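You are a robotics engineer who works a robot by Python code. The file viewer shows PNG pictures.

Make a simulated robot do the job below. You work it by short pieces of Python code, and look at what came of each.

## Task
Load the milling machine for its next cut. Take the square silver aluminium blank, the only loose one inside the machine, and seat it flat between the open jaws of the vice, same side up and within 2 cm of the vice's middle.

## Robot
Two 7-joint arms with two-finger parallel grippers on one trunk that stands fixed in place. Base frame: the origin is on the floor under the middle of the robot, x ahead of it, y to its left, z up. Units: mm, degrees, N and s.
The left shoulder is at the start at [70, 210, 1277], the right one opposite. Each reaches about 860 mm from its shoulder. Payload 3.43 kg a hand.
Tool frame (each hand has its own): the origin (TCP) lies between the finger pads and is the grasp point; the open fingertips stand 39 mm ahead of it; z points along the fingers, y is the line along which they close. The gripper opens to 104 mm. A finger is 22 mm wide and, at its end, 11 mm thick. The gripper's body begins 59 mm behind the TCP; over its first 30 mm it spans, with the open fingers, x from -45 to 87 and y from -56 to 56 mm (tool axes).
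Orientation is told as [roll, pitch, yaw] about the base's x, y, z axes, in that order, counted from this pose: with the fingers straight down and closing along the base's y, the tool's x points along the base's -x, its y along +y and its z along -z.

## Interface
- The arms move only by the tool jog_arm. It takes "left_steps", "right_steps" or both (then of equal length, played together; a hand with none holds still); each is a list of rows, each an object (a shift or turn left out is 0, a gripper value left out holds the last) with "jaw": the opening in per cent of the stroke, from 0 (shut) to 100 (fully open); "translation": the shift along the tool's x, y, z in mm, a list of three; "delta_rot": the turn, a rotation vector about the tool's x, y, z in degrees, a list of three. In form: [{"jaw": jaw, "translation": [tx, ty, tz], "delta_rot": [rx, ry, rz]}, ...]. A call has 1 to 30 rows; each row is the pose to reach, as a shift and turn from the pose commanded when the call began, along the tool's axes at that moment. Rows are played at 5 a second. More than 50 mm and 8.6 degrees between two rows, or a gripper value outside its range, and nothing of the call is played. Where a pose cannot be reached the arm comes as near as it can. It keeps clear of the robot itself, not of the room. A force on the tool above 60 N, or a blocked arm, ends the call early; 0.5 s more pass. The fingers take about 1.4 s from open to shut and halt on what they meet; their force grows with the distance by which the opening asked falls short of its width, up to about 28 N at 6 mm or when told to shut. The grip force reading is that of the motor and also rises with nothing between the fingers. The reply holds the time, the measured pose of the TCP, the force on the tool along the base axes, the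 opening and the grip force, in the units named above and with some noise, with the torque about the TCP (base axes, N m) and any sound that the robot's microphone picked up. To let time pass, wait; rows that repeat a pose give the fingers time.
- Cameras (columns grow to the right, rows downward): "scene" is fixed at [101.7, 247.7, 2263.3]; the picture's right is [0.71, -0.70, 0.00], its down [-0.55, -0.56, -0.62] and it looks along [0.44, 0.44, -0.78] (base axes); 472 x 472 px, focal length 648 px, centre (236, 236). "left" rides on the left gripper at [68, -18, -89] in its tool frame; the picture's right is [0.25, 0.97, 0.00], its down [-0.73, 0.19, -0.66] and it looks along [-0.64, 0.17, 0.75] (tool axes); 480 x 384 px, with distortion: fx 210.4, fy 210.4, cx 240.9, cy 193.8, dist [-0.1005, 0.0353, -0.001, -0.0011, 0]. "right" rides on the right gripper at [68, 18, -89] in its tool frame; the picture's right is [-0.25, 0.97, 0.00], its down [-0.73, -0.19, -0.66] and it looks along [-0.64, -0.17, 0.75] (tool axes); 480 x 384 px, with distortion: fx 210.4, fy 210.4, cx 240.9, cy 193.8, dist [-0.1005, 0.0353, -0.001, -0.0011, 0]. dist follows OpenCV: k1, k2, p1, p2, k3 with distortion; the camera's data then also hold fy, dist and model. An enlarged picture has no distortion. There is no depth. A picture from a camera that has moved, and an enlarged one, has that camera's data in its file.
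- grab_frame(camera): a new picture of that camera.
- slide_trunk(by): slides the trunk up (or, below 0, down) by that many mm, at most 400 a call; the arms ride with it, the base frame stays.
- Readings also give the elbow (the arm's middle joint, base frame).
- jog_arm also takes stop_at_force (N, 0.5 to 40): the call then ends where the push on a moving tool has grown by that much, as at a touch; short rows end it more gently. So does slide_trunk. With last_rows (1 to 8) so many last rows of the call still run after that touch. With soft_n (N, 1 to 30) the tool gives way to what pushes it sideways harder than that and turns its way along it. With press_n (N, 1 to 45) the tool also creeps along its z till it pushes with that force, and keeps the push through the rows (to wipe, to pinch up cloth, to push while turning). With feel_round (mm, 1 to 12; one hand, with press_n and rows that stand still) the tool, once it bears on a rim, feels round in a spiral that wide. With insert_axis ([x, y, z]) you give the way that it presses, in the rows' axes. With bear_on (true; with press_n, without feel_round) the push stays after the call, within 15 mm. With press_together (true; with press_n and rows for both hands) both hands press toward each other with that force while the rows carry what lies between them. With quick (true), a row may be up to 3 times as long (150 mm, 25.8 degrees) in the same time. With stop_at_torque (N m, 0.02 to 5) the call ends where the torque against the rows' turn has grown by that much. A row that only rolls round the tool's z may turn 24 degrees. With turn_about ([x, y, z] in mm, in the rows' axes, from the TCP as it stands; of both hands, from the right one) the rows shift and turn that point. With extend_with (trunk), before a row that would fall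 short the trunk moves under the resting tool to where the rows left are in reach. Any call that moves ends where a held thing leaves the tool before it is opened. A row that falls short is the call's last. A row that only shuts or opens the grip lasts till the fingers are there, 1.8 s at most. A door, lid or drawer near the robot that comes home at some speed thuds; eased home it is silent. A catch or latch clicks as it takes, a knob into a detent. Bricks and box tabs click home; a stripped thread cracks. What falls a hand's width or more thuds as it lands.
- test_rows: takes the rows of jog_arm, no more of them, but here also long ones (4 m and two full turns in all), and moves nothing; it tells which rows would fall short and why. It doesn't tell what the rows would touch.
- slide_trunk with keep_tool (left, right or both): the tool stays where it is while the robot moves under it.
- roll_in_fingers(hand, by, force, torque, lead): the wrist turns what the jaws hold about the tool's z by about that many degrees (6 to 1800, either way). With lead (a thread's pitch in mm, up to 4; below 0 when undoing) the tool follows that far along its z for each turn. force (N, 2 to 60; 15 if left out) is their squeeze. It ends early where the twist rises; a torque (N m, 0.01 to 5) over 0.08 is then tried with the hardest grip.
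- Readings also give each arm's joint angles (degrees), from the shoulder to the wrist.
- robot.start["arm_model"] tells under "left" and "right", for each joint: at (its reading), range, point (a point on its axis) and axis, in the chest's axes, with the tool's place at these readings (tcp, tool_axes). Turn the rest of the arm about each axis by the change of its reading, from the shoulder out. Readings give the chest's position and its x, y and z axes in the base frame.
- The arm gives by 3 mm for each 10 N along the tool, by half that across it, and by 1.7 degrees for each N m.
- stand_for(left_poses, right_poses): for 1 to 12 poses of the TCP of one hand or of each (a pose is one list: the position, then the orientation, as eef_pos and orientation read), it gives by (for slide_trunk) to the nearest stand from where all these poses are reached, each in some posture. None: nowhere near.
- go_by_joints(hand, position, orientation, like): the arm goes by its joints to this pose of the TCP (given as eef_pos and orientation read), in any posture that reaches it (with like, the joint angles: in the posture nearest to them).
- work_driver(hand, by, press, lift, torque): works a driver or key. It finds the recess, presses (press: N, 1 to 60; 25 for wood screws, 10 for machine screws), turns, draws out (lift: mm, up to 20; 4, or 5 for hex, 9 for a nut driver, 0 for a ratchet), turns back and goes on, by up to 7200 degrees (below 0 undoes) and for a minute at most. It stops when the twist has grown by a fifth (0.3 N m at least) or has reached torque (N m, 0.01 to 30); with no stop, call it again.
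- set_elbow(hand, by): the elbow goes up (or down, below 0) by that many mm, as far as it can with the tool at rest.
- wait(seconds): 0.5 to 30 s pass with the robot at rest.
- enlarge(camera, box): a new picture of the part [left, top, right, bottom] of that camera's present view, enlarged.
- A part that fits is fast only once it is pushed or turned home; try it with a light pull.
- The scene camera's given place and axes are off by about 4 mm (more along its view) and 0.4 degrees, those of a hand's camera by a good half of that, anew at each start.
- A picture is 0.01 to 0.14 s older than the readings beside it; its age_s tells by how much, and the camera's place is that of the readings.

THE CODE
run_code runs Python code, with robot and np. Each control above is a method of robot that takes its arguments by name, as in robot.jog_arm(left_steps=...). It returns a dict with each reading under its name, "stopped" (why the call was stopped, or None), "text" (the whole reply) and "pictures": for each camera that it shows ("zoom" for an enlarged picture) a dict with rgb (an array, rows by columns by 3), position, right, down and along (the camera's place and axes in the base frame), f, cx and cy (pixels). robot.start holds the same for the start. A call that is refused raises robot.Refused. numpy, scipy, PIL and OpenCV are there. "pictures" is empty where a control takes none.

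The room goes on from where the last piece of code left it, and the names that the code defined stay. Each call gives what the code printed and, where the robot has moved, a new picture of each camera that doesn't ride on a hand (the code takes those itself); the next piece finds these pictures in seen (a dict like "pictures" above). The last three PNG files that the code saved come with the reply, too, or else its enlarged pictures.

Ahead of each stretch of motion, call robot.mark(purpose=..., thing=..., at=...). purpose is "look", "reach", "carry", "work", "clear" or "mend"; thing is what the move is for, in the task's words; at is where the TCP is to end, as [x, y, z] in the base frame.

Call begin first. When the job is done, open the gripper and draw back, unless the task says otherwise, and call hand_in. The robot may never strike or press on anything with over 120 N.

Request:
begin()

```text
The code runs in /workdir/runs/start0.
time_s: 0.0
left_eef_pos: [359.2, 502.6, 1427.6]
left_orientation: [-0.1, 0.2, 0.0]
left_force: [0.0, -0.8, -0.5]
left_moment: [-0.02, 0.02, 0.0]
left_width: 103.9
left_grip_force: 0.1
left_joint angles: [169.8, 10.3, 127.4, 78.4, 34.8, 86.6, 161.5]
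left_elbow: [150.8, 295.5, 1613.5]
right_eef_pos: [310.0, 12.5, 1553.5]
right_orientation: [0.1, 0.2, 0.1]
right_force: [0.0, 0.6, -0.2]
right_moment: [0.0, 0.04, 0.01]
right_width: 104.2
right_grip_force: 0.0
right_joint angles: [165.4, 4.3, -122.1, 65.0, 36.5, 115.1, -89.4]
right_elbow: [174.8, -209.5, 1621.4]
trunk travel left (down, up): [-772.0, 168.0]
chest position: [2.3, 2.4, 1277.2]
chest axes: [[1.0, 0.0004, -0.0024], [-0.0004, 1.0, -0.0015], [0.0024, 0.0015, 1.0]]
at 0 s; pictures: scene
```

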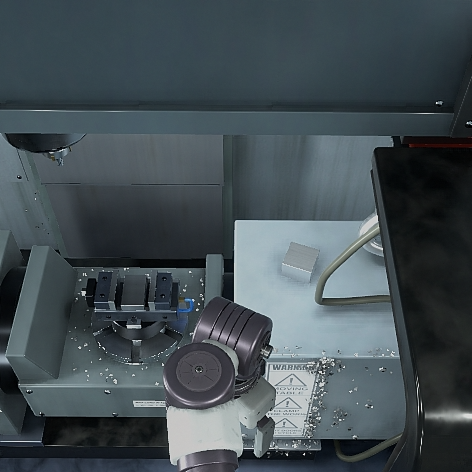

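```python
from PIL import Image
import json
print({k:v for k,v in robot.start.items() if k not in('pictures',)})
def save(p,n,s=1):
    im=Image.fromarray(np.asarray(p['rgb']).astype('uint8'))
    if s!=1: im=im.resize((int(im.width*s),int(im.height*s)),Image.LANCZOS)
    im.save(n)
def info(p): print({k:(np.round(v,4).tolist() if not isinstance(v,str) else v) for k,v in p.items() if k!='rgb'})
S=robot.grab_frame(camera='scene')['pictures']['scene'];info(S);save(S,'s.png',2)
L=robot.grab_frame(camera='left')['pictures']['left'];info(L);save(L,'l.png',2)
R=robot.grab_frame(camera='right')['pictures']['right'];info(R);save(R,'r.png',2)
```

```text
{'stopped': None, 'text': 'time_s: 0.0\nleft_eef_pos: [359.2, 502.6, 1427.6]\nleft_orientation: [-0.1, 0.2, 0.0]\nleft_force: [0.0, -0.8, -0.5]\nleft_moment: [-0.02, 0.02, 0.0]\nleft_width: 103.9\nleft_grip_force: 0.1\nleft_joint angles: [169.8, 10.3, 127.4, 78.4, 34.8, 86.6, 161.5]\nleft_elbow: [150.8, 295.5, 1613.5]\nright_eef_pos: [310.0, 12.5, 1553.5]\nright_orientation: [0.1, 0.2, 0.1]\nright_force: [0.0, 0.6, -0.2]\nright_moment: [0.0, 0.04, 0.01]\nright_width: 104.2\nright_grip_force: 0.0\nright_joint angles: [165.4, 4.3, -122.1, 65.0, 36.5, 115.1, -89.4]\nright_elbow: [174.8, -209.5, 1621.4]\ntrunk travel left (down, up): [-772.0, 168.0]\nchest position: [2.3, 2.4, 1277.2]\nchest axes: [[1.0, 0.0004, -0.0024], [-0.0004, 1.0, -0.0015], [0.0024, 0.0015, 1.0]]', 'time_s': 0.0, 'left_eef_pos': [359.2, 502.6, 1427.6], 'left_orientation': [-0.1, 0.2, 0.0], 'left_force': [0.0, -0.8, -0.5], 'left_moment': [-0.02, 0.02, 0.0], 'left_width': 103.9, 'left_grip_force': 0.1, 'left_joint angles': [169.8, 10.3, 127.4, 78.4, 34.8, 86.6, 161.5], 'left_elbow': [150.8, 295.5, 1613.5], 'right_eef_pos': [310.0, 12.5, 1553.5], 'right_orientation':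 [0.1, 0.2, 0.1], 'right_force': [0.0, 0.6, -0.2], 'right_moment': [0.0, 0.04, 0.01], 'right_width': 104.2, 'right_grip_force': 0.0, 'right_joint angles': [165.4, 4.3, -122.1, 65.0, 36.5, 115.1, -89.4], 'right_elbow': [174.8, -209.5, 1621.4], 'trunk travel left (down, up)': [-772.0, 168.0], 'chest position': [2.3, 2.4, 1277.2], 'chest axes': [[1.0, 0.0004, -0.0024], [-0.0004, 1.0, -0.0015], [0.0024, 0.0015, 1.0]], 'arm_model': {'left': {'at': [169.85, 10.34, 127.36, 78.36, 34.82, 86.63, 161.47], 'range': [[-66.0, 170.0], [-23.0, 147.0], [-147.0, 147.0], [2.0, 144.0], [-84.0, 84.0], [-115.0, 115.0], [-172.0, 172.0]], 'point': [[67.0, 136.9, 0.6], [67.0, 207.6, 0.7], [85.2, 226.6, 104.0], [145.1, 294.5, 337.4], [279.5, 474.0, 357.8], [351.2, 498.1, 353.6], [351.4, 498.2, 298.6]], 'axis': [[0.0, -1.0, -0.0015], [-0.9848, -0.0003, 0.1739], [-0.1711, -0.1781, -0.969], [-0.8017, 0.5969, 0.0319], [-0.0521, -0.0166, -0.9985], [-0.3182, 0.948, 0.0008], [-0.0036, -0.0021, 1.0]], 'slides': [False, False, False, False, False, False, False], 'tcp': [352.0, 498.5, 154.1], 'tool_axes': [[-1.0, -0.0003, -0.0037], [-0.0003, 1.0, 0.0021], [0.0036, 0.0021, -1.0]]}, 'right': {'at': [165.42, 4.26, -122.06, 64.99, 36.49, 115.08, -89.38], 'range': [[-66.0, 170.0], [-23.0, 147.0], [-147.0, 147.0], [2.0, 144.0], [-84.0, 84.0], [-115.0, 115.0], [-172.0, 172.0]], 'point': [[67.0, -140.8, 0.2], [67.0, -211.4, 0.1], [93.5, -219.5, 103.0], [171.4, -212.7, 340.9], [302.0, -61.9, 445.2], [301.1, 6.7, 477.4], [301.3, 6.8, 422.4]], 'axis': [[0.0, -1.0, -0.0015], [0.9684, 0.0004, -0.2495], [0.2488, -0.0757, 0.9656], [-0.8108, 0.529, 0.2504], [0.0015, -0.4259, 0.9047], [-0.9999, -0.0112, -0.0036], [0.0036, 0.0023, -1.0]], 'slides': [False, False, False, False, False, False, False], 'tcp': [301.9, 7.1, 277.9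], 'tool_axes': [[-1.0, -0.0004, -0.0036], [-0.0004, 1.0, 0.0023], [0.0036, 0.0023, -1.0]]}}}
{'position': [101.7, 247.7, 2263.3], 'right': [0.7105, -0.7037, 0.0], 'down': [-0.5511, -0.5564, -0.6219], 'along': [0.4376, 0.4419, -0.7831], 'f': 648.4, 'cx': 236.0, 'cy': 236.0, 'age_s': 0.053}
{'position': [291.2, 484.6, 1516.6], 'right': [-0.2544, 0.9671, -0.0013], 'down': [0.7289, 0.1927, 0.657], 'along': [0.6355, 0.1661, -0.754], 'f': 210.4, 'cx': 240.9, 'cy': 193.8, 'fy': 210.4, 'dist': [-0.1005, 0.0353, -0.001, -0.0011, 0.0], 'model': 'radial', 'age_s': 0.04}
{'position': [242.1, 30.9, 1642.5], 'right': [0.2519, 0.9678, -0.0011], 'down': [0.7305, -0.1894, 0.6561], 'along': [0.6348, -0.166, -0.7546], 'f': 210.4, 'cx': 240.9, 'cy': 193.8, 'fy': 210.4, 'dist': [-0.1005, 0.0353, -0.001, -0.0011, 0.0], 'model': 'radial', 'age_s': 0.048}
at 0 s; pictures: s.png, l.png, r.png
```

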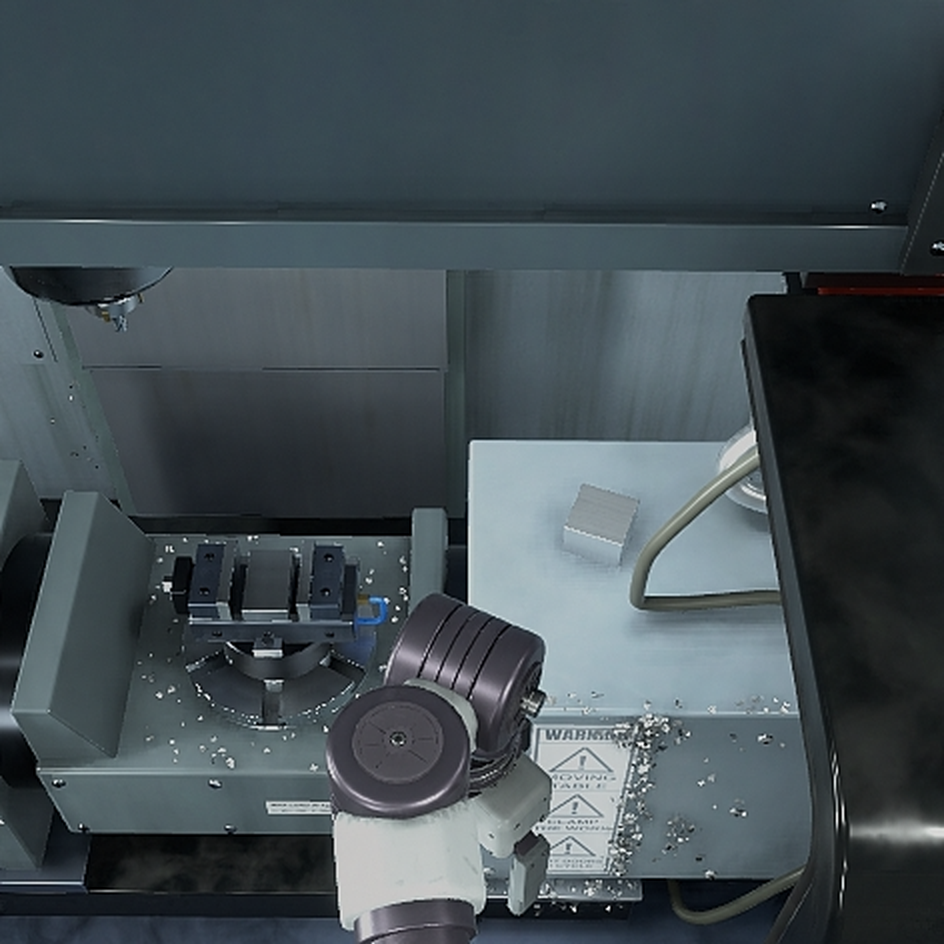

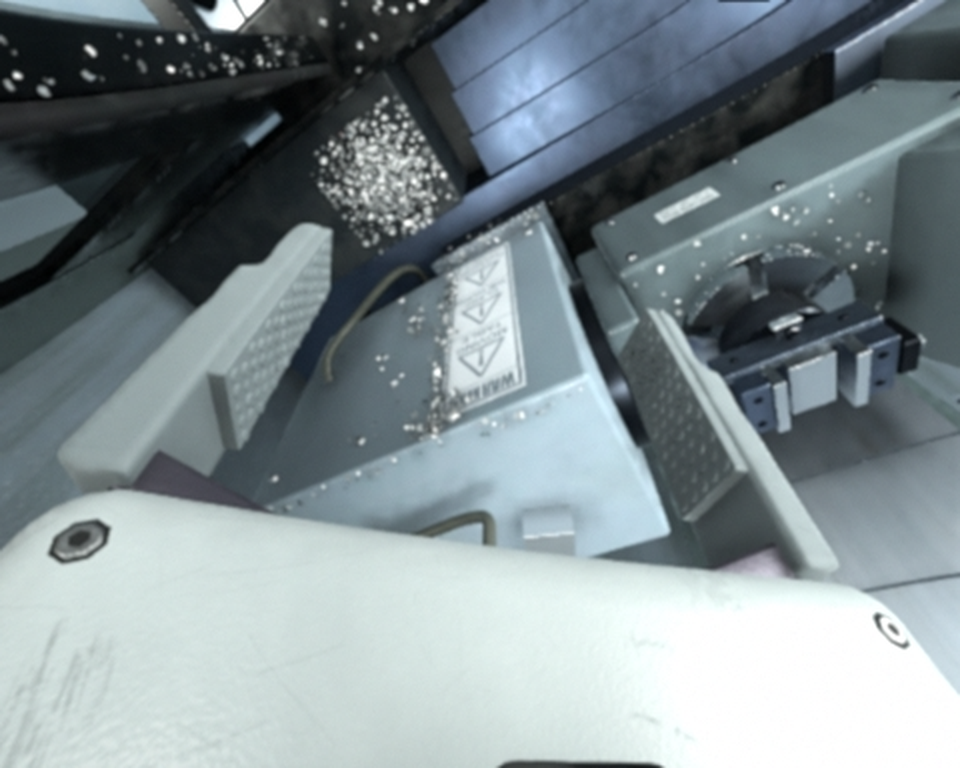

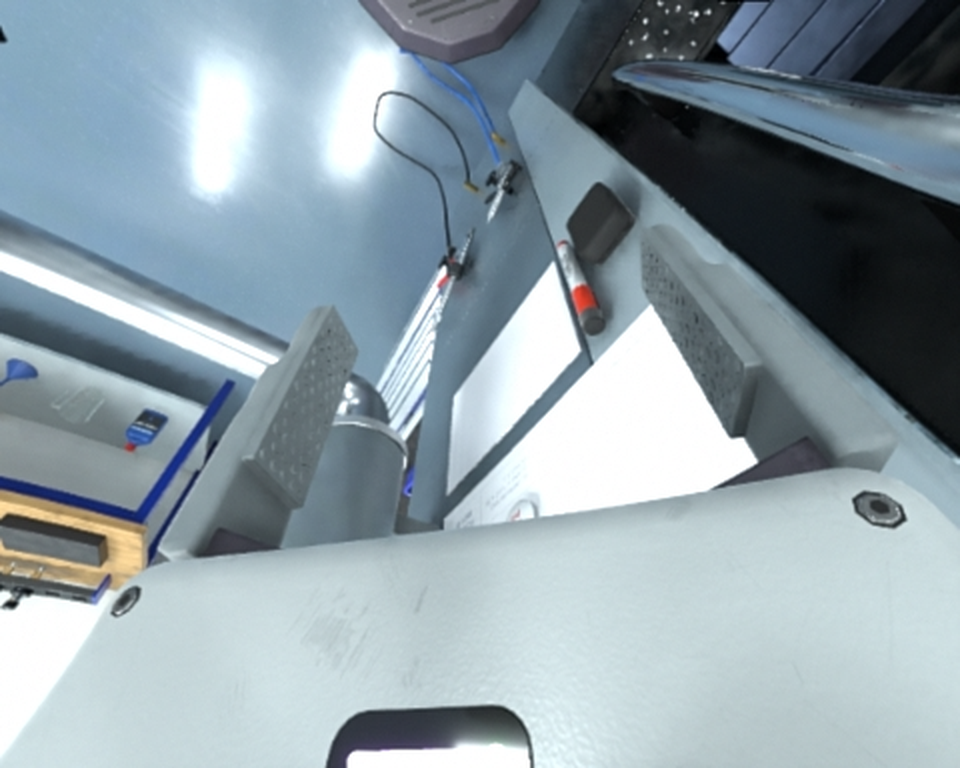

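```python
def zoom(c,box,n,s=1):
    p=robot.enlarge(camera=c,box=box)['pictures']['zoom'];save(p,n,s);print(p['rgb'].shape);info(p);return p
Sb=zoom('scene',[260,222,340,302],'sb.png',2)
Sv=zoom('scene',[75,240,205,370],'sv.png',2)
```

```text
(472, 472, 3)
{'position': [101.7, 247.7, 2263.3], 'right': [0.7105, -0.7037, 0.0], 'down': [-0.5511, -0.5564, -0.6219], 'along': [0.4376, 0.4419, -0.7831], 'f': 3825.6, 'cx': -141.6, 'cy': 82.6, 'age_s': 0.053}
(472, 472, 3)
{'position': [101.7, 247.7, 2263.3], 'right': [0.7105, -0.7037, 0.0], 'down': [-0.5511, -0.5564, -0.6219], 'along': [0.4376, 0.4419, -0.7831], 'f': 2354.2, 'cx': 584.6, 'cy': -14.5, 'age_s': 0.053}
at 0 s; pictures: sb.png, sv.png
```

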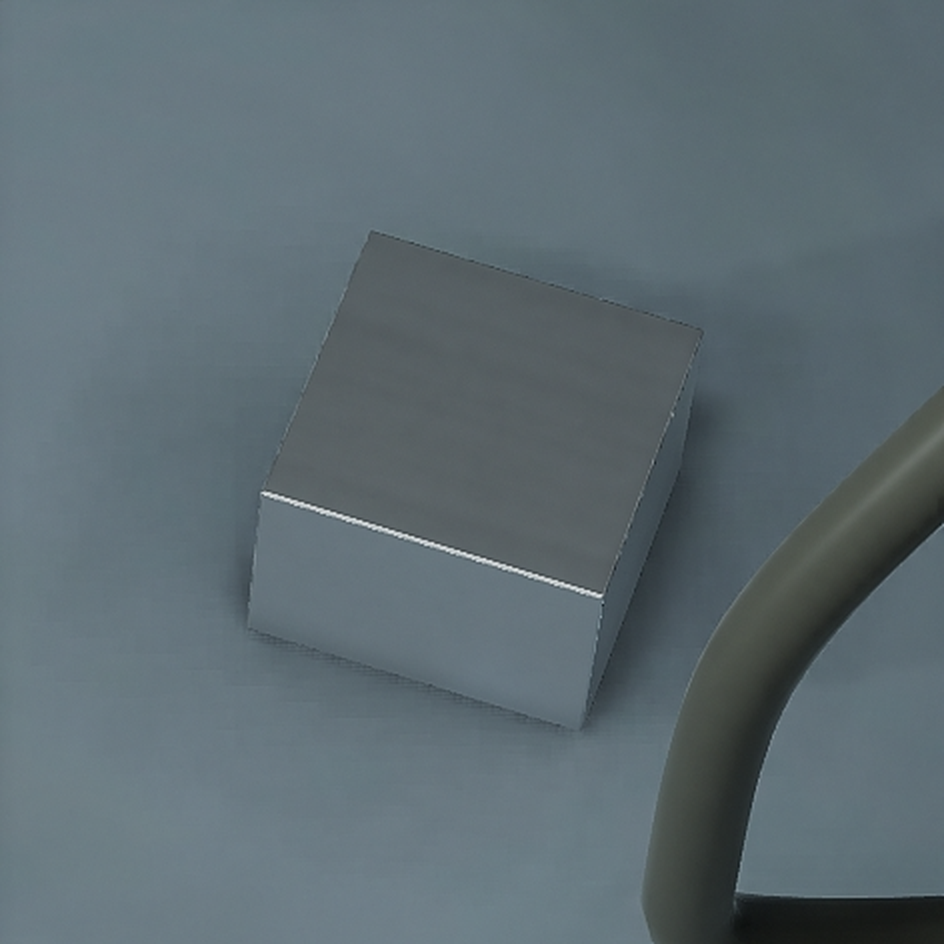

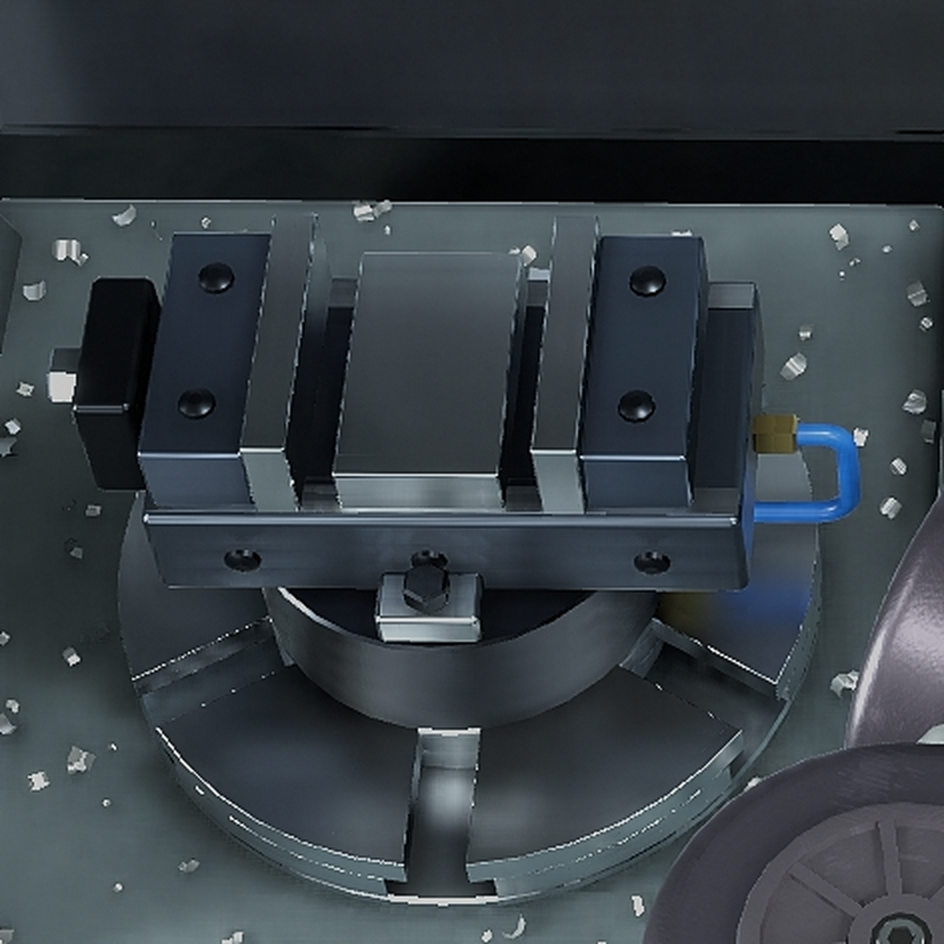

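```python
Lb=zoom('left',[235,230,315,294],'lb.png',2)
Lv=zoom('left',[350,130,470,226],'lv.png',2)
```

```text
(384, 480, 3)
{'position': [291.2, 484.6, 1516.6], 'right': [-0.2544, 0.9671, -0.0013], 'down': [0.7289, 0.1927, 0.657], 'along': [0.6355, 0.1661, -0.754], 'f': 1196.8, 'cx': 38.3, 'cy': -206.9, 'age_s': 0.04}
(384, 480, 3)
{'position': [291.2, 484.6, 1516.6], 'right': [-0.2544, 0.9671, -0.0013], 'down': [0.7289, 0.1927, 0.657], 'along': [0.6355, 0.1661, -0.754], 'f': 744.2, 'cx': -396.9, 'cy': 250.9, 'age_s': 0.04}
at 0 s; pictures: lb.png, lv.png
```

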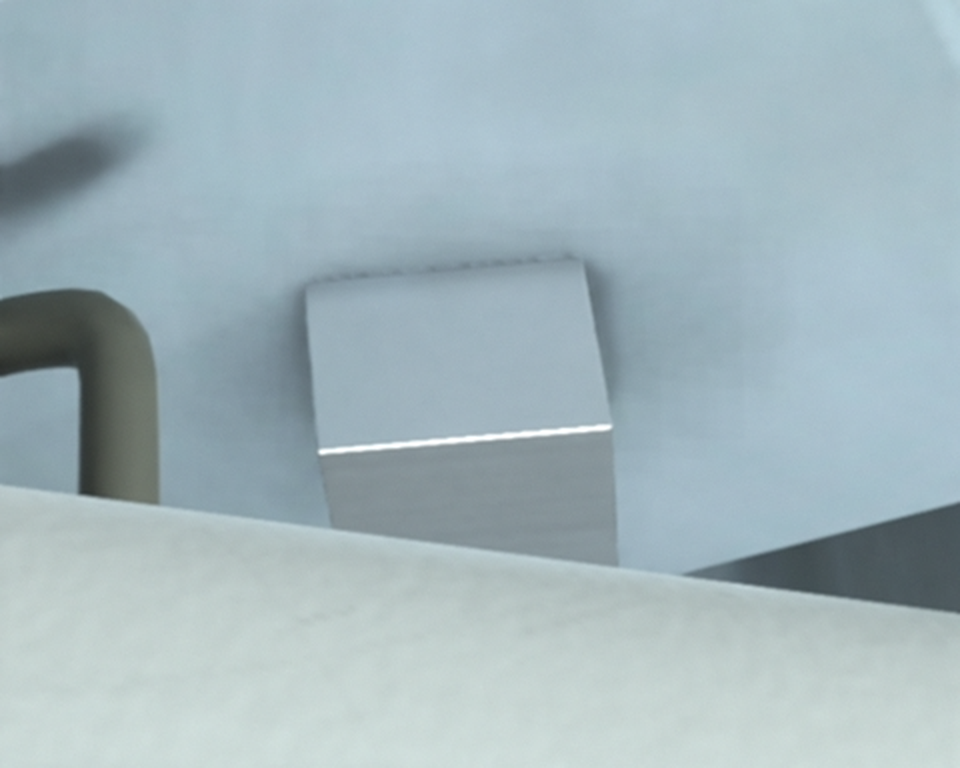

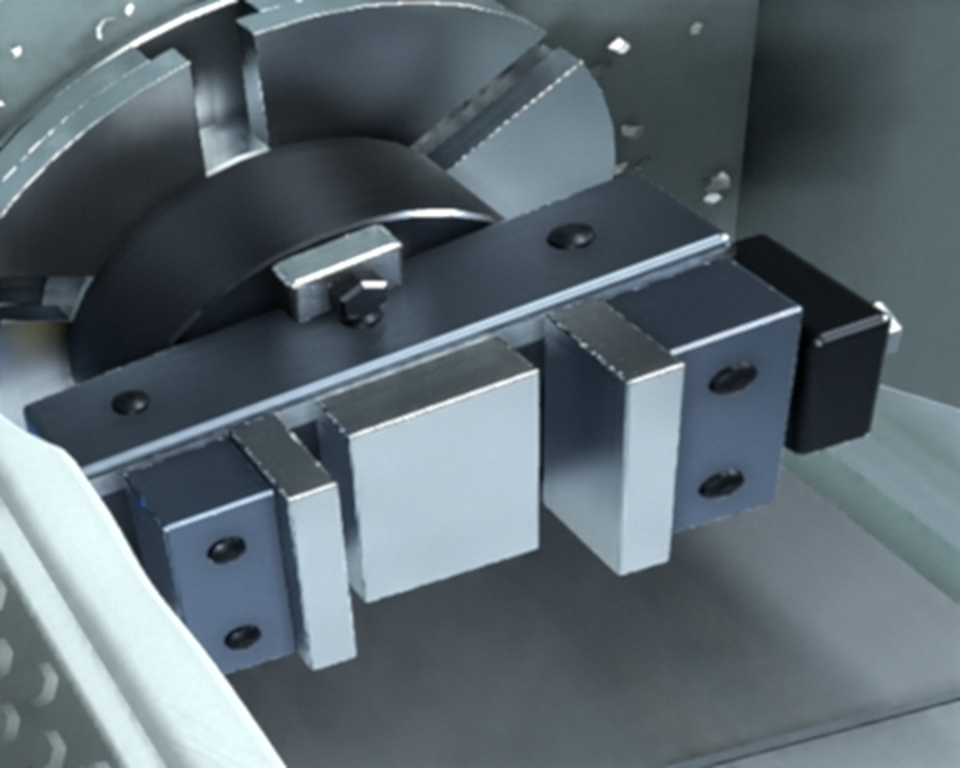

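```python
np.set_printoptions(precision=1,suppress=True)
def ray(p,u,v,s=2):
    u=u/s;v=v/s
    d=np.array(p['along'])+np.array(p['right'])*(u-p['cx'])/p['f']+np.array(p['down'])*(v-p['cy'])/p['f']
    return np.array(p['position'],float),d/np.linalg.norm(d)
def tri(*rs):
    A=np.zeros((3,3));b=np.zeros(3)
    for o,d in rs:
        M=np.eye(3)-np.outer(d,d);A+=M;b+=M@o
    x=np.linalg.solve(A,b)
    return x,[round(float(np.linalg.norm(np.cross(x-o,d))),1) for o,d in rs]
def onz(r,z):
    o,d=r;return o+d*(z-o[2])/d[2]
def proj(p,x,s=2):
    d=np.array(x)-p['position'];z=d@p['along']
    return np.array([p['cx']+p['f']*(d@p['right'])/z,p['cy']+p['f']*(d@p['down'])/z])*s
B={}
for n,a,b in [('tfl',(263,493),(611,427)),('tfr',(603,597),(320,452)),('bfl',(248,628),(583,260)),('bfr',(581,730),(306,284))]:
    B[n],e=tri(ray(Sb,*a),ray(Lb,*b));print(n,B[n],e)
zt=(B['tfl'][2]+B['tfr'][2])/2
c=[onz(ray(Sb,*a),zt) for a in [(263,493),(603,597),(703,331),(371,232)]]
print(np.array(c),np.mean(c,0))
for i in range(4):
    d=c[(i+1)%4]-c[i];print(np.linalg.norm(d),np.degrees(np.arctan2(d[1],d[0])))
V={}
for n,a,b in [('sfl',(333,475),(538,371)),('sfr',(499,475),(351,436)),('sbl',(364,253),(538,548)),('sbr',(523,254),(367,602)),
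 ('Lif',(285,450),(627,381)),('Lof',(241,450),(683,363)),('Lib',(318,215),(620,575)),('Lob',(274,215),(668,561)),
 ('Rif',(532,452),(337,483)),('Rof',(578,452),(288,499)),('Rib',(555,217),(355,657)),('Rob',(598,217),(312,670))]:
    V[n],e=tri(ray(Sv,*a),ray(Lv,*b));print(n,V[n],e)
for a,b in [('sfl','sfr'),('sfl','sbl'),('sfr','sbr'),('Lif','Rif'),('Lib','Rib'),('Lif','Lib'),('Rif','Rib')]:
    d=V[b]-V[a];print(a,b,np.linalg.norm(d),np.degrees(np.arctan2(d[1],d[0])))
```

```text
tfl [ 666.   690.3 1281.5] [3.4, 3.4]
tfr [ 687.9  639.2 1282.3] [2.8, 2.8]
bfl [ 664.4  689.7 1246.5] [3.2, 3.2]
bfr [ 687.   638.8 1246.6] [2.8, 2.8]
[[ 664.9  693.5 1281.9]
 [ 688.   642.3 1281.9]
 [ 738.9  665.5 1281.9]
 [ 715.9  716.7 1281.9]] [ 701.9  679.5 1281.9]
56.14201618391497 -65.74150882595386
55.99535588236302 24.488968338315043
56.150367450872636 114.17225113350732
56.07990506519413 -155.50291172583567
sfl [ 422.8  884.7 1195.9] [3.9, 3.9]
sfr [ 453.4  852.1 1197.5] [3.7, 3.7]
sbl [ 472.8  932.7 1199.5] [4.1, 4.1]
sbr [ 503.   900.1 1201. ] [4.1, 4.1]
Lif [ 414.1  891.6 1209.9] [3.5, 3.5]
Lof [ 405.7  899.6 1210.3] [3.5, 3.5]
Lib [ 466.5  941.8 1214.7] [4.0, 4.0]
Lob [ 458.6  950.7 1214.2] [4.4, 4.4]
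Rif [ 459.1  842.  1213.7] [4.0, 4.0]
Rof [ 467.3  833.2 1214.1] [3.8, 3.8]
Rib [ 511.6  893.3 1217. ] [4.7, 4.7]
Rob [ 519.5  884.6 1217.4] [4.5, 4.5]
sfl sfr 44.761938197572825 -46.84423347474539
sfl sbl 69.45996831151163 43.82672606113665
sfr sbr 69.19857092534482 44.07506188811827
Lif Rif 67.05510905183905 -47.7558229098204
Lib Rib 66.28989243311604 -47.16214846575522
Lif Lib 72.84738518014552 43.77347395519044
Rif Rib 73.4705838492861 44.305455746392454
at 0 s; pictures: none, as the robot has not moved
```

```python
Sh=zoom('scene',[270,190,410,330],'sh.png',2)
Sd=zoom('scene',[330,330,472,472],'sd.png',2)
Ld=zoom('left',[0,0,240,192],'ld.png',2)
from scipy.spatial.transform import Rotation as Rot
R0=np.diag([-1.,1,-1])
def Rof(o): return Rot.from_euler('xyz',o,degrees=True).as_matrix()@R0
def Oof(Rm): return Rot.from_matrix(Rm@R0.T).as_euler('xyz',degrees=True)
for th in (0,35,40,45,50,55):
    ps=[]
    for c_,yaw in (((702,679.5,1272),24.4),((463,892,1224),44.2)):
        Rm=Rof([0,-th,yaw]);ps.append(list(np.array(c_)-Rm[:,2]*30)+[0,-th,yaw])
    print(th,Rm[:,2].round(2).tolist(),robot.stand_for(left_poses=ps)['text'])
```

```text
(472, 472, 3)
{'position': [101.7, 247.7, 2263.3], 'right': [0.7105, -0.7037, 0.0], 'down': [-0.5511, -0.5564, -0.6219], 'along': [0.4376, 0.4419, -0.7831], 'f': 2186.1, 'cx': -114.6, 'cy': 155.1, 'age_s': 0.053}
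(472, 472, 3)
{'position': [101.7, 247.7, 2263.3], 'right': [0.7105, -0.7037, 0.0], 'down': [-0.5511, -0.5564, -0.6219], 'along': [0.4376, 0.4419, -0.7831], 'f': 2155.3, 'cx': -312.5, 'cy': -312.5, 'age_s': 0.053}
(384, 480, 3)
{'position': [291.2, 484.6, 1516.6], 'right': [-0.2544, 0.9671, -0.0013], 'down': [0.7289, 0.1927, 0.657], 'along': [0.6355, 0.1661, -0.754], 'f': 392.0, 'cx': 481.2, 'cy': 386.8, 'age_s': 0.04}
0 [0.0, 0.0, -1.0] by: None
35 [0.41, 0.4, -0.82] by: None
40 [0.46, 0.45, -0.77] by: None
45 [0.51, 0.49, -0.71] by: None
50 [0.55, 0.53, -0.64] by: 100.0
55 [0.59, 0.57, -0.57] by: 100.0
at 0 s; pictures: scene, sh.png, sd.png, ld.png
```

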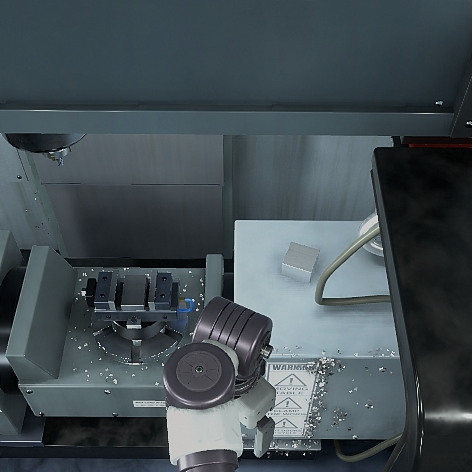

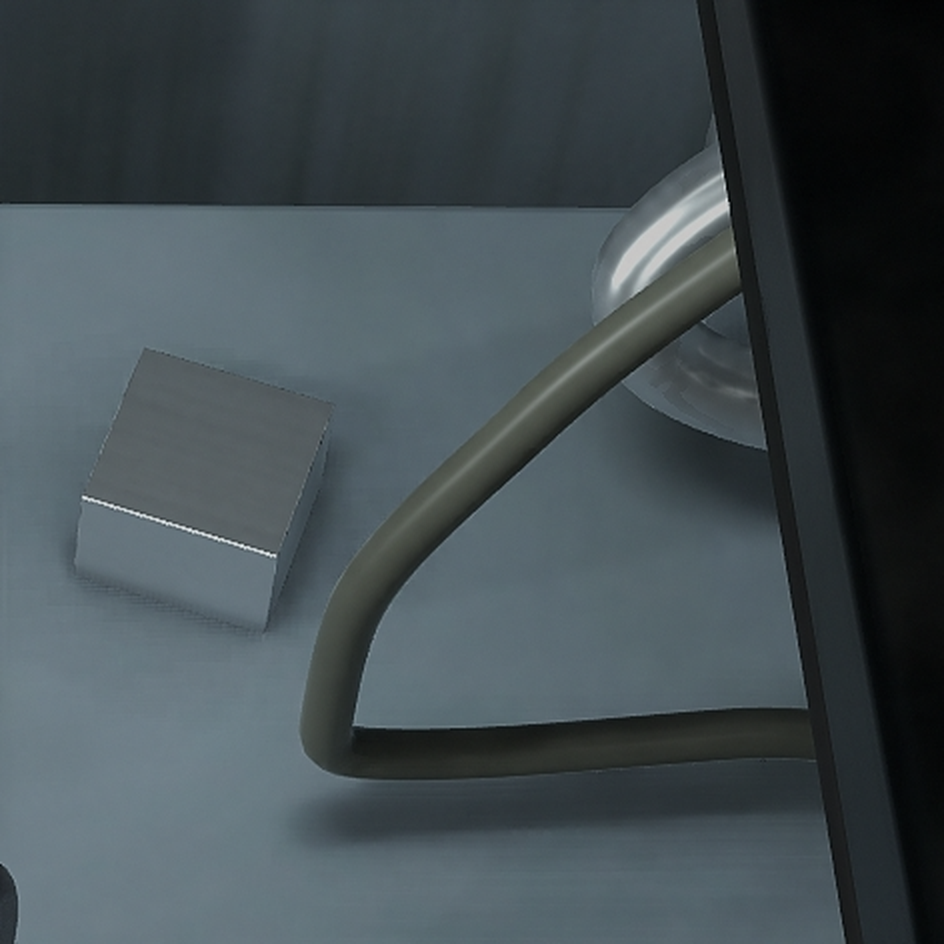

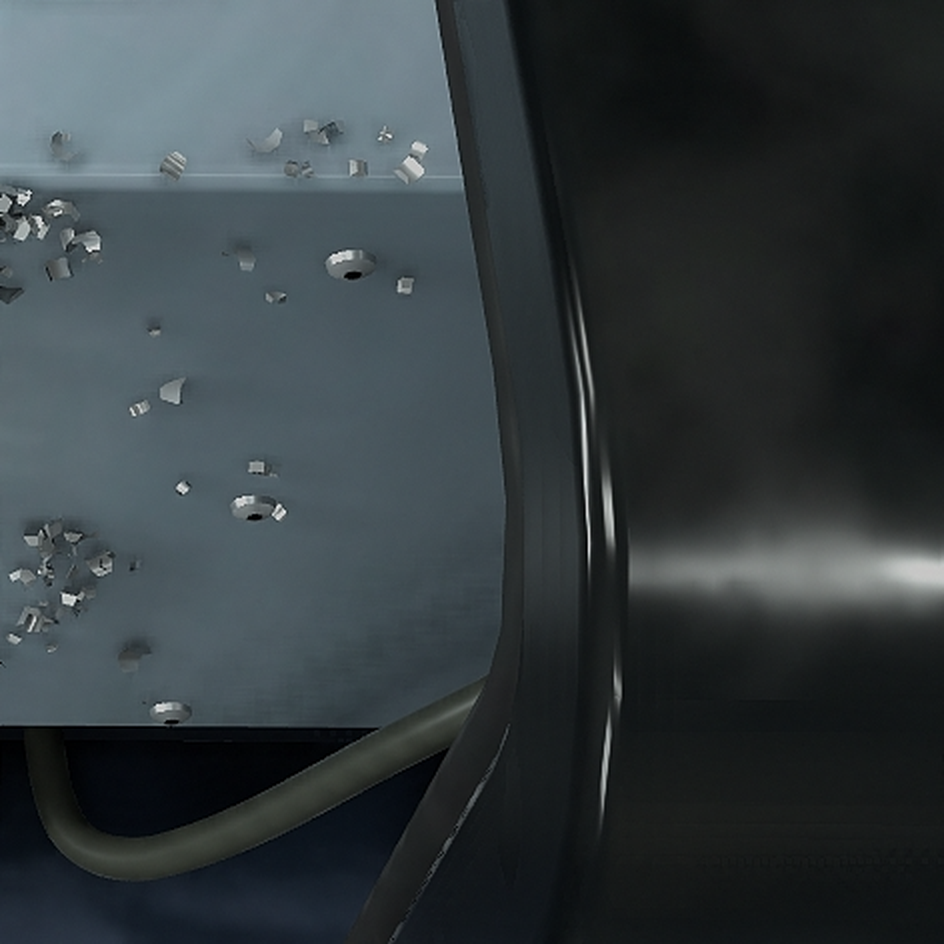

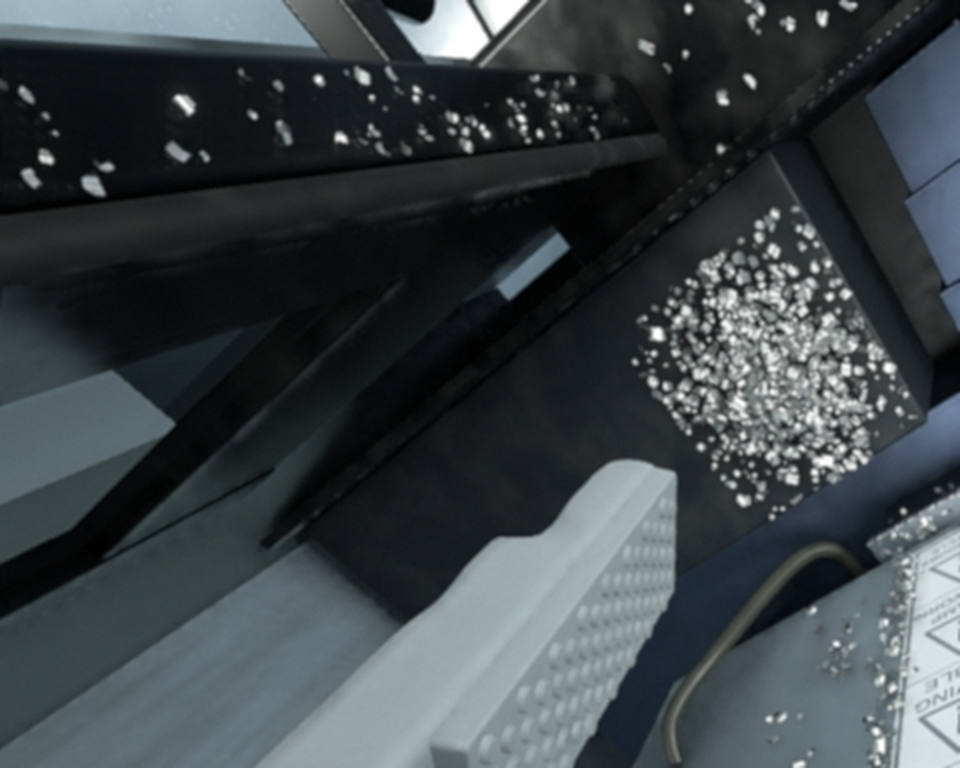

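```python
U=np.array([0.7105,-0.7037,0]);W=np.array([0.7037,0.7105,0])
def uw(x): return np.array([x@U,x@W,x[2]])
bc=np.array([702.,677,1246.5]);ya=np.radians(24.4);bf=np.array([np.cos(ya),np.sin(ya),0]);bl=np.array([-np.sin(ya),np.cos(ya),0])
def rel(x): d=x-bc;return np.array([d@bf,d@bl,d[2]])
x,e=tri(ray(Sh,328,750),ray(Lb,110,335));print('hose elbow',x,rel(x),e)
for a in [(328,730),(330,700),(335,670),(345,630),(360,600),(400,545),(440,495)]:
    x,e=tri(ray(Sh,*a),ray(Lb,119,495));print(a,x,rel(x),e)
for a in [(370,753),(400,753),(430,752),(460,751)]:
    x,e=tri(ray(Sh,*a),ray(Lb,0,337));print(a,x,rel(x),e)
# door edge
def az(r): o,d=r;d=d.copy();d[2]=0;o=o.copy();o[2]=0;return o,d/np.linalg.norm(d)
for b in [(0,285),(0,215),(0,60)]:
    x,e=tri(az(ray(Sd,350,940)),az(ray(Ld,*b)));print('door',x,uw(x))
# arm model
M=robot.start['arm_model']['left']
def fk(q,chest=None,ax=None):
    chest=np.array(robot.start['chest position'] if chest is None else chest);ax=np.array(robot.start['chest axes'] if ax is None else ax).T
    T=np.eye(4);pts=[]
    for i in range(7):
        a=np.array(M['axis'][i]);p=np.array(M['point'][i])
        pts.append(T[:3,:3]@p+T[:3,3])
        Rm=Rot.from_rotvec(a/np.linalg.norm(a)*np.radians(q[i]-M['at'][i])).as_matrix()
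        Ti=np.eye(4);Ti[:3,:3]=Rm;Ti[:3,3]=p-Rm@p;T=T@Ti
    tcp=T[:3,:3]@M['tcp']+T[:3,3];Rt=T[:3,:3]@np.array(M['tool_axes']).T
    return chest+ax@tcp,ax@Rt,np.array([chest+ax@p for p in pts])
q0=np.array(robot.start['left_joint angles']);print(fk(q0))
for j4 in (2,10,20,30,40,50,78):
    q=q0.copy();q[3]=j4;P=fk(q)[2];print(j4,np.linalg.norm(P[5]-P[1]))
```

```text
hose elbow [ 644.6  585.5 1291.8] [-90.1 -59.6  45.3] [2.4, 2.4]
(328, 730) [ 628.5  579.4 1329. ] [-107.2  -58.5   82.5] [0.5, 0.5]
(330, 700) [ 638.6  584.5 1323.9] [-95.9 -58.1  77.4] [1.8, 1.8]
(335, 670) [ 649.8  589.6 1318.1] [-83.7 -58.   71.6] [3.8, 3.8]
(345, 630) [ 665.9  596.5 1309.8] [-66.2 -58.4  63.3] [6.2, 6.2]
(360, 600) [ 680.6  601.7 1301.9] [-50.5 -59.7  55.4] [7.3, 7.3]
(400, 545) [ 712.9  611.7 1284.1] [-17.  -64.   37.6] [8.2, 8.2]
(440, 495) [ 745.2  621.2 1266.3] [ 16.3 -68.6  19.8] [8.6, 8.6]
(370, 753) [ 649.7  571.7 1293.6] [-91.1 -74.3  47.1] [7.0, 7.0]
(400, 753) [ 660.   571.4 1286.2] [-81.9 -78.8  39.7] [4.3, 4.3]
(430, 752) [ 670.6  571.3 1278.8] [-72.3 -83.3  32.3] [1.7, 1.7]
(460, 751) [ 681.2  571.1 1271.3] [-62.6 -87.9  24.8] [1.0, 1.0]
door [370.1 302.1   0. ] [ 50.4 475.1   0. ]
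door [359.5 300.    0. ] [ 44.3 466.1   0. ]
door [336.2 295.2   0. ] [ 31.1 446.4   0. ]
(array([ 354.8,  500.9, 1429.5]), array([[-1., -0.,  0.],
       [-0.,  1.,  0.],
       [-0.,  0., -1.]]), array([[  69.2,  139.3, 1277.4],
       [  69.2,  210. , 1277.4],
       [  87.8,  229.1, 1380.7],
       [ 148.4,  297.2, 1613.8],
       [ 283. ,  476.7, 1633.5],
       [ 354.6,  500.8, 1629. ],
       [ 354.7,  500.8, 1574. ]]))
2 642.8641348155243
10 644.7673190948376
20 642.8004338957579
30 636.0212635944926
40 624.4839956598493
50 608.2811139570202
78 539.3472277225623
at 0 s; pictures: none, as the robot has not moved
```

```python
Sh2=zoom('scene',[305,228,385,308],'sh2.png',2)
Sg=zoom('scene',[150,285,330,465],'sg.png',2)
Lh=zoom('left',[190,225,290,305],'lh.png',2)
```

```text
(472, 472, 3)
{'position': [101.7, 247.7, 2263.3], 'right': [0.7105, -0.7037, 0.0], 'down': [-0.5511, -0.5564, -0.6219], 'along': [0.4376, 0.4419, -0.7831], 'f': 3825.6, 'cx': -407.1, 'cy': 47.2, 'age_s': 0.053}
(472, 472, 3)
{'position': [101.7, 247.7, 2263.3], 'right': [0.7105, -0.7037, 0.0], 'down': [-0.5511, -0.5564, -0.6219], 'along': [0.4376, 0.4419, -0.7831], 'f': 1700.3, 'cx': 225.5, 'cy': -128.5, 'age_s': 0.053}
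(384, 480, 3)
{'position': [291.2, 484.6, 1516.6], 'right': [-0.2544, 0.9671, -0.0013], 'down': [0.7289, 0.1927, 0.657], 'along': [0.6355, 0.1661, -0.754], 'f': 964.9, 'cx': 243.7, 'cy': -143.8, 'age_s': 0.04}
at 0 s; pictures: sh2.png, sg.png, lh.png
```

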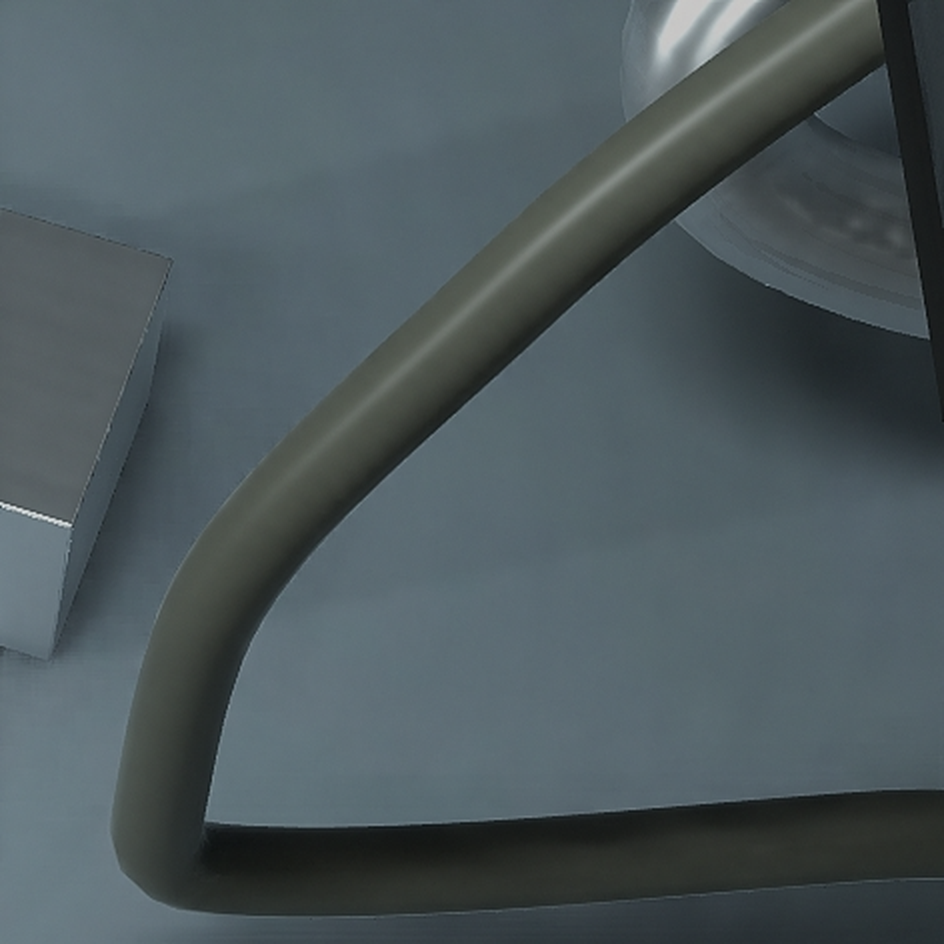

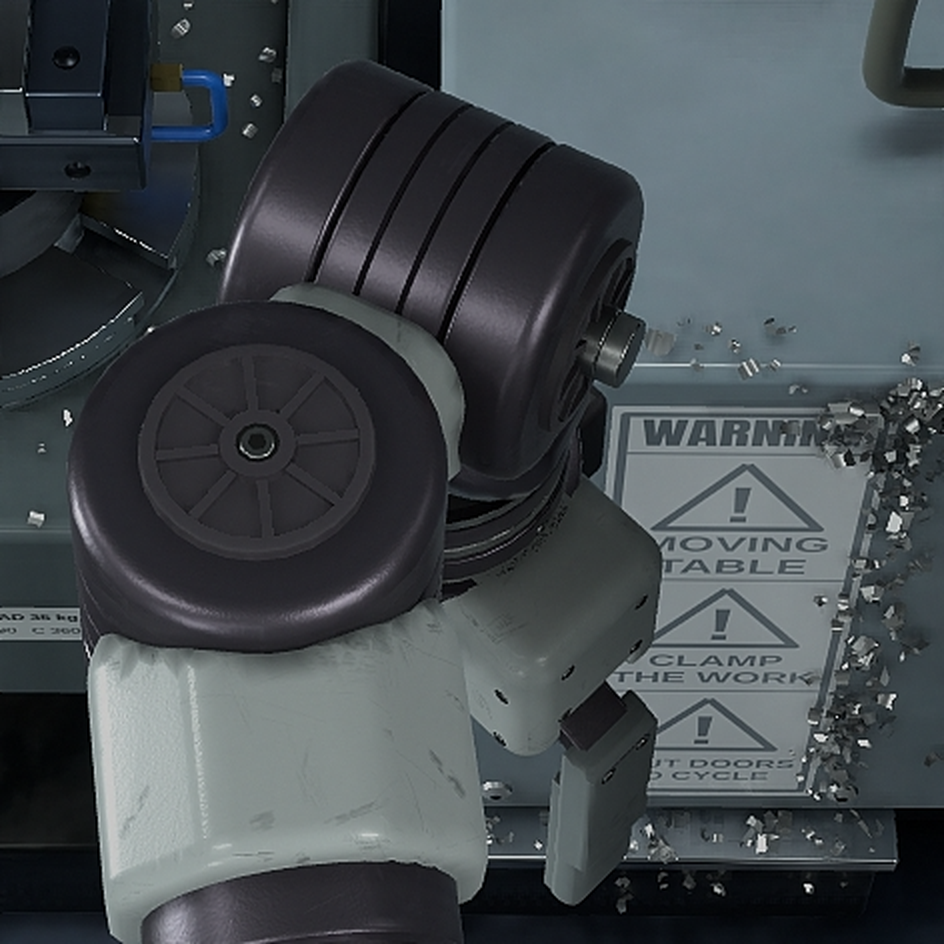

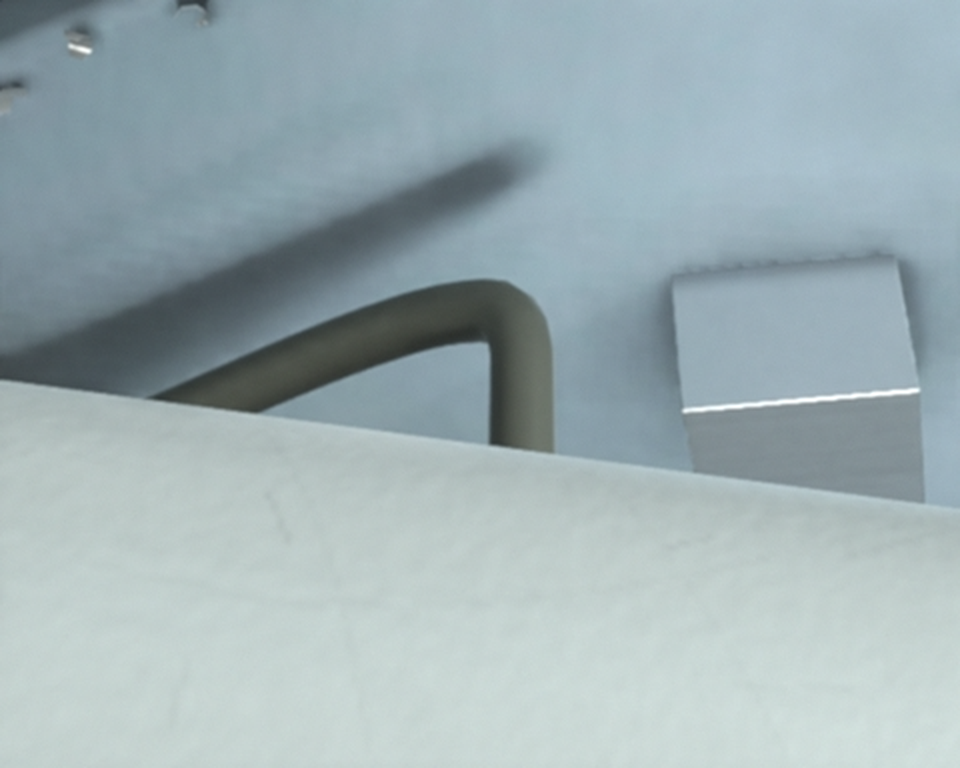

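```python
p0=np.array(robot.start['left_eef_pos']);Rs=Rof(robot.start['left_orientation'])
for a,z in [((530,755),59),((655,645),59),((660,560),100),((572,905),-39),((548,880),-39),((620,850),-39),((657,715),35),((600,775),35)]:
    print(a,Rs.T@(onz(ray(Sg,*a),p0[2]+z)-p0))
import cv2
im=cv2.resize(np.asarray(Sg['rgb']).astype('uint8'),None,fx=2,fy=2)
def box(im,P,p,Rm,xs,ys,zs,col):
    import itertools
    cs=list(itertools.product(xs,ys,zs))
    for a in cs:
        for b in cs:
            if sum(i!=j for i,j in zip(a,b))==1:
                cv2.line(im,tuple(int(round(t)) for t in proj(P,p+Rm@a)),tuple(int(round(t)) for t in proj(P,p+Rm@b)),col,1)
box(im,Sg,p0,Rs,(-45,87),(-56,56),(-59,-89),(255,0,0))
box(im,Sg,p0,Rs,(-11,11),(-52,-63),(39,-30),(0,255,0))
Image.fromarray(im).save('sg2.png')
from scipy.spatial.transform import Slerp
def rows(pc,Rc,poses):
    out=[]
    for p,Rm,j in poses:
        r={'translation':(Rc.T@(np.array(p)-pc)).tolist(),'delta_rot':Rot.from_matrix(Rc.T@Rm).as_rotvec(degrees=True).tolist()}
        if j is not None: r['jaw']=float(j)
        out.append(r)
    return out
for th in (48,50,52,55):
    Rg=Rof([0,-th,24.4]);Rv=Rof([0,-th,44.3])
    tip=bc+bf*5+[0,0,27];pg=tip-Rg[:,2]*41
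    pre=pg-Rg[:,2]*110+bl*25
    vc=np.array([463,892,1198.]);pv=vc+Rv@Rg.T@(pg-bc)
    ps=[(pre,Rg,75),(pg,Rg,75),(pg+[0,0,40],Rg,50),(pv+[0,0,80],Rv,50),(pv,Rv,50)]
    print(th,pre,pg,pv);print(robot.test_rows(left_steps=rows(p0,Rs,ps))['text'])
```

```text
(530, 755) [ 25.  -46.4 -58.8]
(655, 645) [-16.  -48.5 -59. ]
(660, 560) [ -17.4  -46.  -100. ]
(572, 905) [ 16.1 -55.6  39.2]
(548, 880) [ 15.9 -46.7  39.1]
(620, 850) [ -3.1 -54.4  39.1]
(657, 715) [-11.6 -54.8 -34.9]
(600, 775) [  9.2 -55.4 -34.9]
48 [ 594.   655.5 1374.5] [ 678.8  666.5 1300.9] [ 444.8  874.2 1252.4]
left hand would fall short: row 2, 3, 4 (row 2: joint 3, 7 at its end (1 is at the shoulder); short by 75.0 mm and 0.0 degrees; another posture of the arm reaches the last pose; with extend_with the robot looks for a place from which the rows are in reach)
50 [ 590.9  654.  1370.6] [ 678.   666.1 1299.9] [ 444.1  873.6 1251.4]
left hand would fall short: row 2, 3, 4 (row 2: joint 3, 7 at its end (1 is at the shoulder); short by 63.0 mm and 0.0 degrees; another posture of the arm reaches the last pose; with extend_with the robot looks for a place from which the rows are in reach)
52 [ 587.9  652.7 1366.5] [ 677.1  665.7 1298.7] [ 443.5  872.9 1250.2]
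left hand would fall short: row 2, 3, 4 (row 2: joint 3, 7 at its end (1 is at the shoulder); short by 54.0 mm and 0.0 degrees; another posture of the arm reaches the last pose; with extend_with the robot looks for a place from which the rows are in reach)
55 [ 583.6  650.7 1360.1] [ 676.   665.2 1297. ] [ 442.5  872.  1248.5]
left hand would fall short: row 2, 3, 4 (row 2: joint 3, 7 at its end (1 is at the shoulder); short by 39.0 mm and 0.0 degrees; another posture of the arm reaches the last pose; with extend_with the robot looks for a place from which the rows are in reach)
at 0 s; pictures: scene, sg2.png
```

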